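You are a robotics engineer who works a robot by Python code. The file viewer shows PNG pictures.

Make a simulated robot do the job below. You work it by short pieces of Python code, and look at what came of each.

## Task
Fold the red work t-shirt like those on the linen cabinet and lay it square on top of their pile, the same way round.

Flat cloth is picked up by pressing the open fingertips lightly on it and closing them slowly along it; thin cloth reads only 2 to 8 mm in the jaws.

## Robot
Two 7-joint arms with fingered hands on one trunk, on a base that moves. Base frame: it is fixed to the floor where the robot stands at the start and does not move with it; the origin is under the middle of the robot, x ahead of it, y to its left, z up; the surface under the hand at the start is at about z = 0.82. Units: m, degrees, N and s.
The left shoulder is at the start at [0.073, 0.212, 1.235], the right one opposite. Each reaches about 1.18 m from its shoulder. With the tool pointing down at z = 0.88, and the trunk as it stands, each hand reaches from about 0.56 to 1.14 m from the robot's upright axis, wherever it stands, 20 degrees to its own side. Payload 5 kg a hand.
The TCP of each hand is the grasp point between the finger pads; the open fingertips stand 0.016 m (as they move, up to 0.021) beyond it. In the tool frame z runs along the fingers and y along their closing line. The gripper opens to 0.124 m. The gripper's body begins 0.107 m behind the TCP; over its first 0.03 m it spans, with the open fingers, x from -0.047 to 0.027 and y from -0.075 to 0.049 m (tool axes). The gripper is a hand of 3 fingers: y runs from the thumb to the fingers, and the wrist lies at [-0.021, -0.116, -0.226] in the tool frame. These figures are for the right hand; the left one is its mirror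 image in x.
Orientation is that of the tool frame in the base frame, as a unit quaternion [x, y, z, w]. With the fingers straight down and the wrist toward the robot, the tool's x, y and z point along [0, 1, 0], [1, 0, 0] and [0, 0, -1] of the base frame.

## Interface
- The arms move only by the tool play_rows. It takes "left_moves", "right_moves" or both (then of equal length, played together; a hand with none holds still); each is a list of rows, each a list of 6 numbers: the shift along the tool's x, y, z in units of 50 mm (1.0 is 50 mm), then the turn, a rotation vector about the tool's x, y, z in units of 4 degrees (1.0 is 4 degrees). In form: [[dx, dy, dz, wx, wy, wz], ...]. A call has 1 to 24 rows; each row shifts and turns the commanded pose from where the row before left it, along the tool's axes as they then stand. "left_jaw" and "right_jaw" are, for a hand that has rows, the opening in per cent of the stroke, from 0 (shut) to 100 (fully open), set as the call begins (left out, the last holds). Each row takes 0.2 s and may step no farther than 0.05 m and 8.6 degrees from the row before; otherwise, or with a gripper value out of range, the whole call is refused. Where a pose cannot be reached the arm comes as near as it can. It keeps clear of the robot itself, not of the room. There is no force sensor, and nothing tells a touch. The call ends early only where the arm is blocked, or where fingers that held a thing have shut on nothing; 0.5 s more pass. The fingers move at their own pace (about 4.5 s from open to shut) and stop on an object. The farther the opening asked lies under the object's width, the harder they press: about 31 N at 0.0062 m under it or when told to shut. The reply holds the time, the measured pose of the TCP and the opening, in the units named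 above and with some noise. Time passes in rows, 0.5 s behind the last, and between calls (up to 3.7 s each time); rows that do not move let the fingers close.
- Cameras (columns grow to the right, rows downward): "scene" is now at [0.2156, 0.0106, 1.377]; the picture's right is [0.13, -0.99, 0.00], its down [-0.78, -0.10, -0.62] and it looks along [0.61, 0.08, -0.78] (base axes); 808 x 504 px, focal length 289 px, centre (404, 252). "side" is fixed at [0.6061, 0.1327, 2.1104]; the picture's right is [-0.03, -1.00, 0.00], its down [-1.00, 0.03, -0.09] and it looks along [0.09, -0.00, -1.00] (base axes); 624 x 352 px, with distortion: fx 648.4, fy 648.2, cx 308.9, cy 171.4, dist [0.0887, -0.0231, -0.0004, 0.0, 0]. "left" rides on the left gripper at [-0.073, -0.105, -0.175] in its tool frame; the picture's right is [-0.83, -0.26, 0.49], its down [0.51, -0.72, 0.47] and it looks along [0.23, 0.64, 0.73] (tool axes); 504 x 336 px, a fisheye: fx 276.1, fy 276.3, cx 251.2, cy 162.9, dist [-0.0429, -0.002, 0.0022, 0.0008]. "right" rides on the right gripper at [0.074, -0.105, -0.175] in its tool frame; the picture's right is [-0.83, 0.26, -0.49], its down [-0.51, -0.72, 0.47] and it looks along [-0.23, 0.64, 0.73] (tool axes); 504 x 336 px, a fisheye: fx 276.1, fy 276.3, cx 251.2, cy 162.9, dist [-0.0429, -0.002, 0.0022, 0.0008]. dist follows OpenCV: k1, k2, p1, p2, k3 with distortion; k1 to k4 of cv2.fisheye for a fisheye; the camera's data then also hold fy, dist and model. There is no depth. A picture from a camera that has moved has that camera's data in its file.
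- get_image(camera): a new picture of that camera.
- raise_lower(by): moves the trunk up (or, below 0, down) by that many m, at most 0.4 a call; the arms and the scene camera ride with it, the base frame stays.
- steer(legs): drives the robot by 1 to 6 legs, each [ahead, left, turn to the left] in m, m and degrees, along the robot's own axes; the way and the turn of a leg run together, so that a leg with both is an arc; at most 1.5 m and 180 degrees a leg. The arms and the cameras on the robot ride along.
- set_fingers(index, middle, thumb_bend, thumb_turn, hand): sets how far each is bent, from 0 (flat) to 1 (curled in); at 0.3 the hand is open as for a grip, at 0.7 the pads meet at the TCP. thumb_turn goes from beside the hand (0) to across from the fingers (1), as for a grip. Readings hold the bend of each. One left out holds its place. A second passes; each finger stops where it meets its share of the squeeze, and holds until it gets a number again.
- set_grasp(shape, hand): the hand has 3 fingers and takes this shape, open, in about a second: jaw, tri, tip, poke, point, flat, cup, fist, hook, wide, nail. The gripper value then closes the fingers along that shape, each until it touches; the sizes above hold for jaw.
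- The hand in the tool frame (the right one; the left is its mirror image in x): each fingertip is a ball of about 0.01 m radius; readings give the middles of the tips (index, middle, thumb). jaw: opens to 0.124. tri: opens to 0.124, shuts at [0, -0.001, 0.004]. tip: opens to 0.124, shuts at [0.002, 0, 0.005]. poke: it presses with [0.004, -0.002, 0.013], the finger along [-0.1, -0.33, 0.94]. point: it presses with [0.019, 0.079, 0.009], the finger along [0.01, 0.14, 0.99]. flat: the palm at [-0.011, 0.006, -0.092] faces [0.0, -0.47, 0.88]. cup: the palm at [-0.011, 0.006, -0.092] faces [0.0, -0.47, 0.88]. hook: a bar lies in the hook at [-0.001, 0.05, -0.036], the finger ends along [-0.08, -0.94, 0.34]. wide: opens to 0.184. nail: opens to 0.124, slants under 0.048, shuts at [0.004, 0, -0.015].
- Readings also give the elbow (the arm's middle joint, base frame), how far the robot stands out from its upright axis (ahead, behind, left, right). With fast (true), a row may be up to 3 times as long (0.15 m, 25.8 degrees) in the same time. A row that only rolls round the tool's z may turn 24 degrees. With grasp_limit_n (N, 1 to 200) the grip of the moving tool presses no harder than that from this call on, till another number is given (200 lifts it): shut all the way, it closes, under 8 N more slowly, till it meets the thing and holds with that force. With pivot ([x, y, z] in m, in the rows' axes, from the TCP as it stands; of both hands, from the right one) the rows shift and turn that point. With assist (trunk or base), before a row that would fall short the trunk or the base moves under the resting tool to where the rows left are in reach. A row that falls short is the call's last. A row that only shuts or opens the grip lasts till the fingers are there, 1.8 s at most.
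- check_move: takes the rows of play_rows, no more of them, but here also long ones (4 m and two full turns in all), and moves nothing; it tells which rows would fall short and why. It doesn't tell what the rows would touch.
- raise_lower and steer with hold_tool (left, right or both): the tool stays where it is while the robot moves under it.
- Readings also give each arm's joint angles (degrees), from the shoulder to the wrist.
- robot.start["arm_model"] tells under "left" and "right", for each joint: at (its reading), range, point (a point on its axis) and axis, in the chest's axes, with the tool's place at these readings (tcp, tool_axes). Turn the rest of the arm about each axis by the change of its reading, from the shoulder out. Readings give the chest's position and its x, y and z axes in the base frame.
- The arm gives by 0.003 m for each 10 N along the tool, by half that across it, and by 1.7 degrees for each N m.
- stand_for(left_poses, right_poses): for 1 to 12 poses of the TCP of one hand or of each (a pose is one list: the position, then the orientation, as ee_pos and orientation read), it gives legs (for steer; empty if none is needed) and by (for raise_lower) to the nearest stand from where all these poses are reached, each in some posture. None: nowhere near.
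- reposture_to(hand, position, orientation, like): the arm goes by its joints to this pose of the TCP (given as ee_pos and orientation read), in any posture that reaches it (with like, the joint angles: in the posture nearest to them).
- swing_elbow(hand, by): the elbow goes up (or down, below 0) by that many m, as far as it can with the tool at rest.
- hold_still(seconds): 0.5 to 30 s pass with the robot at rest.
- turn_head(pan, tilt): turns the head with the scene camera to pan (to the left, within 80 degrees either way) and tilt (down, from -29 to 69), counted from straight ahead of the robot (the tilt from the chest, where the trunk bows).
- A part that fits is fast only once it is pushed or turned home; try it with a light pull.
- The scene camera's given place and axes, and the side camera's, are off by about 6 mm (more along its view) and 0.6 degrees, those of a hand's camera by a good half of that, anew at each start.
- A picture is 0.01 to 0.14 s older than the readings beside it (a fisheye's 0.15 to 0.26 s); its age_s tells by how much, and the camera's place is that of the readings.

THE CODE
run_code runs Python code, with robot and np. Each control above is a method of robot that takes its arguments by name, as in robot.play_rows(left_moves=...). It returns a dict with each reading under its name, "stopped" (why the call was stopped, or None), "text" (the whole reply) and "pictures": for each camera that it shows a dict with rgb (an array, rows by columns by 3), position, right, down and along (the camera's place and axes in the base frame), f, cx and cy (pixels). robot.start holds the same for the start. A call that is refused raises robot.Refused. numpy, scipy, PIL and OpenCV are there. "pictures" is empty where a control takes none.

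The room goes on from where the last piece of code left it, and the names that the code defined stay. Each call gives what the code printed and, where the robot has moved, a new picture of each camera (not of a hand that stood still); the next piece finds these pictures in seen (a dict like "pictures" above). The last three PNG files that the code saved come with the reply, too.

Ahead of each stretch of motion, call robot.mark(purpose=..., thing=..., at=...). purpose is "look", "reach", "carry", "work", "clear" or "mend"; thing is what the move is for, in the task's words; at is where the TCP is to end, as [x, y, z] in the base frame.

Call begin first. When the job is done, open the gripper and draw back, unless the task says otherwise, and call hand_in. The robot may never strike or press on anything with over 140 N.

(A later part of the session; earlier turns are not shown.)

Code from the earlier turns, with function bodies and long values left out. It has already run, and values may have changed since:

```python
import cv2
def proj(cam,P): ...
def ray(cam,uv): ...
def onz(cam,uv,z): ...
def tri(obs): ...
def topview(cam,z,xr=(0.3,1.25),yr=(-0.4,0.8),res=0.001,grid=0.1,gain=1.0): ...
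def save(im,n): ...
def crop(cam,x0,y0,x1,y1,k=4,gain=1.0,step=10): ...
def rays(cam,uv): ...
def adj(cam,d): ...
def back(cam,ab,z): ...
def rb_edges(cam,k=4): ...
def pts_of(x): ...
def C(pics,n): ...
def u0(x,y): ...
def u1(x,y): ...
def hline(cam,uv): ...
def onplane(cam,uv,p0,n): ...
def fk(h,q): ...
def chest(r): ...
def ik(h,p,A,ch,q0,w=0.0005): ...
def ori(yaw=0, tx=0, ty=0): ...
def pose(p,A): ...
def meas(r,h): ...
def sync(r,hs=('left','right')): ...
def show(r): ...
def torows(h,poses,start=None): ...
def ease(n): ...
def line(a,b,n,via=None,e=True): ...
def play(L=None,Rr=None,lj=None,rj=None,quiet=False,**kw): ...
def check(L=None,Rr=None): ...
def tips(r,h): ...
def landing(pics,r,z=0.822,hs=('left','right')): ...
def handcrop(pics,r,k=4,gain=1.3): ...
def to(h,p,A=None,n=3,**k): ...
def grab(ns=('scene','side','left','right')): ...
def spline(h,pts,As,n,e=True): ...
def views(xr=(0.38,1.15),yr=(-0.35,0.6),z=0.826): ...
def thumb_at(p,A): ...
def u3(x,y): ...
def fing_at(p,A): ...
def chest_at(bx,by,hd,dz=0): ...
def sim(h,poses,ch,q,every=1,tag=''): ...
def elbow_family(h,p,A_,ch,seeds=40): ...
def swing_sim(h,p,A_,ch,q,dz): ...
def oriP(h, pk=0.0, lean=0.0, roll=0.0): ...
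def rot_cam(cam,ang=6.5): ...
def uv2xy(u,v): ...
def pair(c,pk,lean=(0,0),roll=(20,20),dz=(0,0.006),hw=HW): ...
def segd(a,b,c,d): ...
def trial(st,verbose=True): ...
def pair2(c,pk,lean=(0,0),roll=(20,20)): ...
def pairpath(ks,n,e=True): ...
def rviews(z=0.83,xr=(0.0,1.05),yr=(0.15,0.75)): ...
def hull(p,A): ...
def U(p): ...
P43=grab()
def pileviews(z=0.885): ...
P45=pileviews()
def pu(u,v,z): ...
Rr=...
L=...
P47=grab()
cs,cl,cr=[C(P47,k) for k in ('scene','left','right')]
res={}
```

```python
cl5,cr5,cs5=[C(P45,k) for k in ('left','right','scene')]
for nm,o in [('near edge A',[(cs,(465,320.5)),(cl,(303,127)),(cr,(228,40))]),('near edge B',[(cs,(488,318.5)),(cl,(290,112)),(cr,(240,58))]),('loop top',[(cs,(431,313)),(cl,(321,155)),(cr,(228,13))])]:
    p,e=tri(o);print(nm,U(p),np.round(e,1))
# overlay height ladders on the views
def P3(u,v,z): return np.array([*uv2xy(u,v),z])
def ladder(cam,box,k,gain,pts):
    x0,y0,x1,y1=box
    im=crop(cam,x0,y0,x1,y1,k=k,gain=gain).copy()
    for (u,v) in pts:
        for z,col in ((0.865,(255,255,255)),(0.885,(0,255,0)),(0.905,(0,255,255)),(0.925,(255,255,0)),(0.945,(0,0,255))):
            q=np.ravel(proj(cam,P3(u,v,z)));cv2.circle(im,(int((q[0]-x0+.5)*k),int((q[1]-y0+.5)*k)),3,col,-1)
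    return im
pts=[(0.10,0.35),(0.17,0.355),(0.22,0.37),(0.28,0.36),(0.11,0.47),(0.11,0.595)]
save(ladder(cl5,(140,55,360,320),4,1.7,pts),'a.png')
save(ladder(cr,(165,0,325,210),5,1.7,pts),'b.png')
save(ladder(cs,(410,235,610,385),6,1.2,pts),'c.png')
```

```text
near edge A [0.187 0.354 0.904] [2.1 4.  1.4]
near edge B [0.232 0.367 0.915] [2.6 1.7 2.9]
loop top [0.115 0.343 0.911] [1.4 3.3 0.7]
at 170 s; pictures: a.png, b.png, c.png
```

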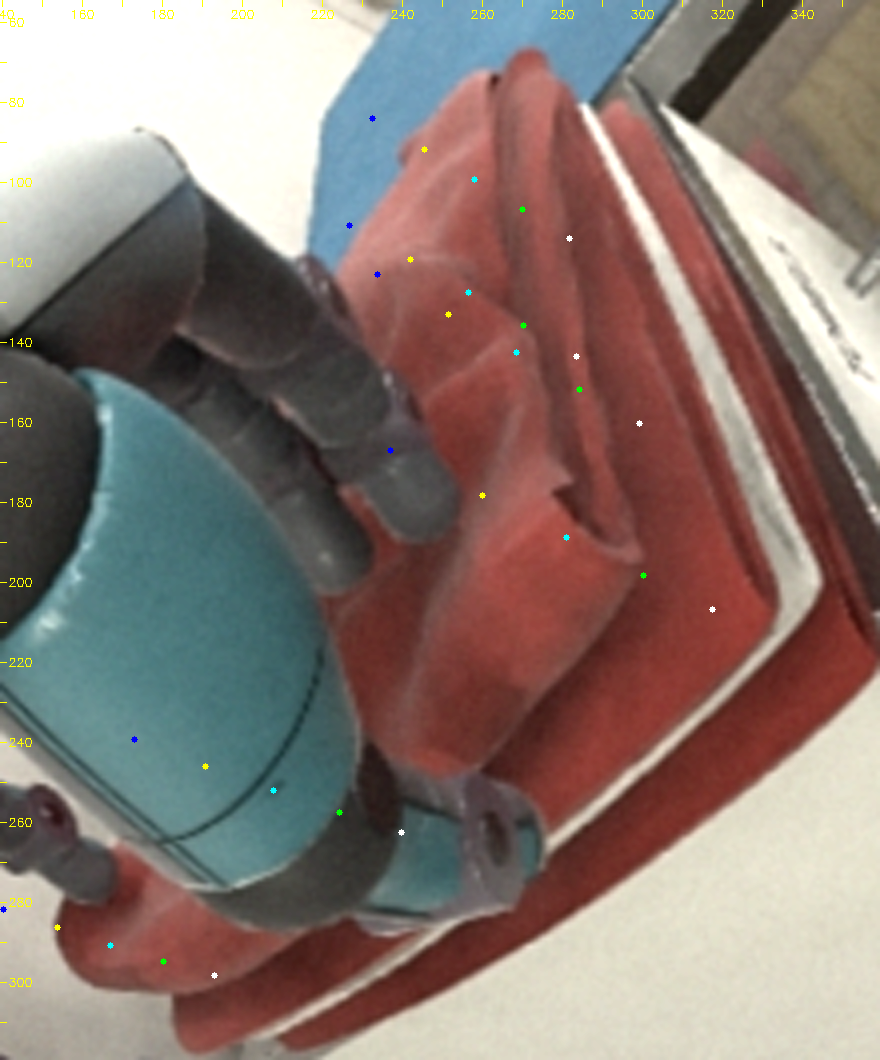

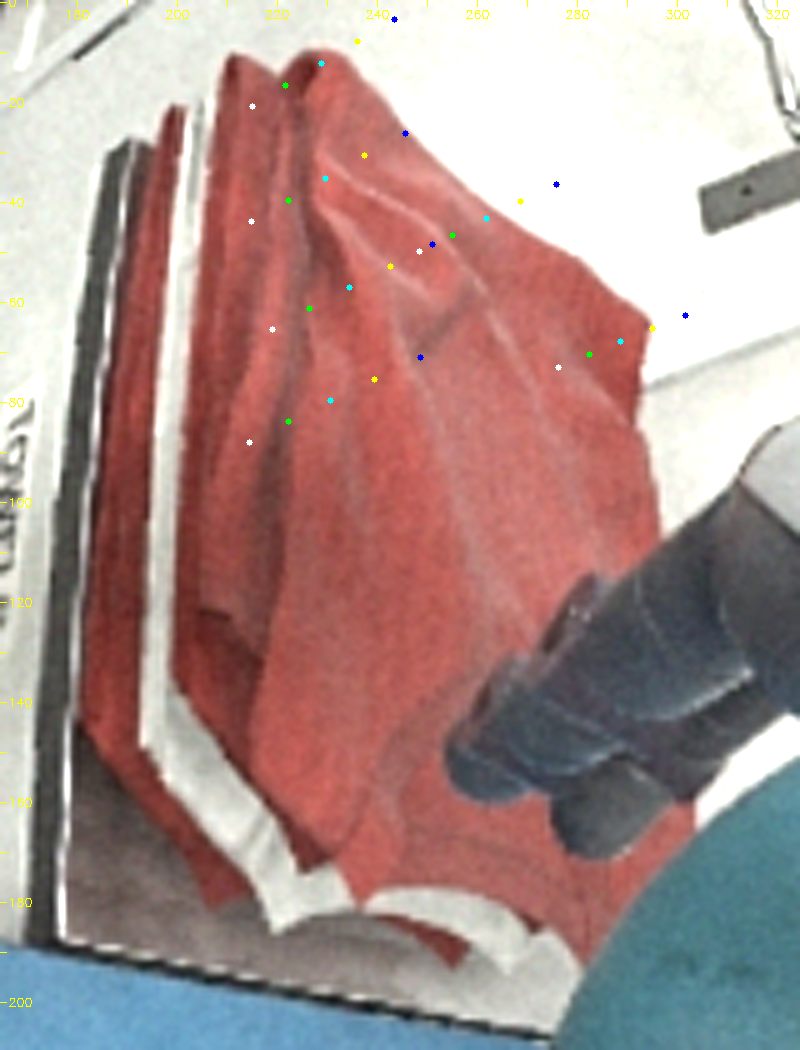

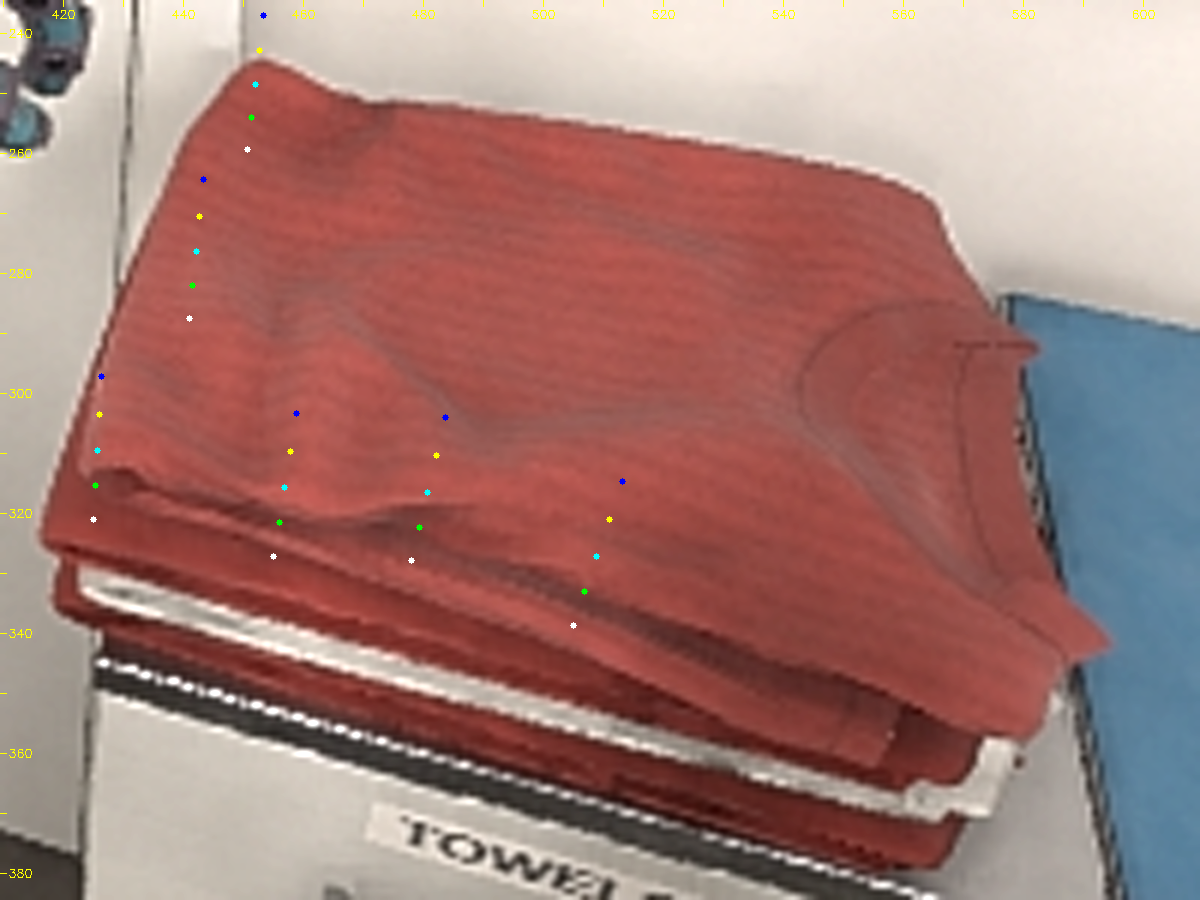

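Request:
hand_in()

```text
Handed in.
```

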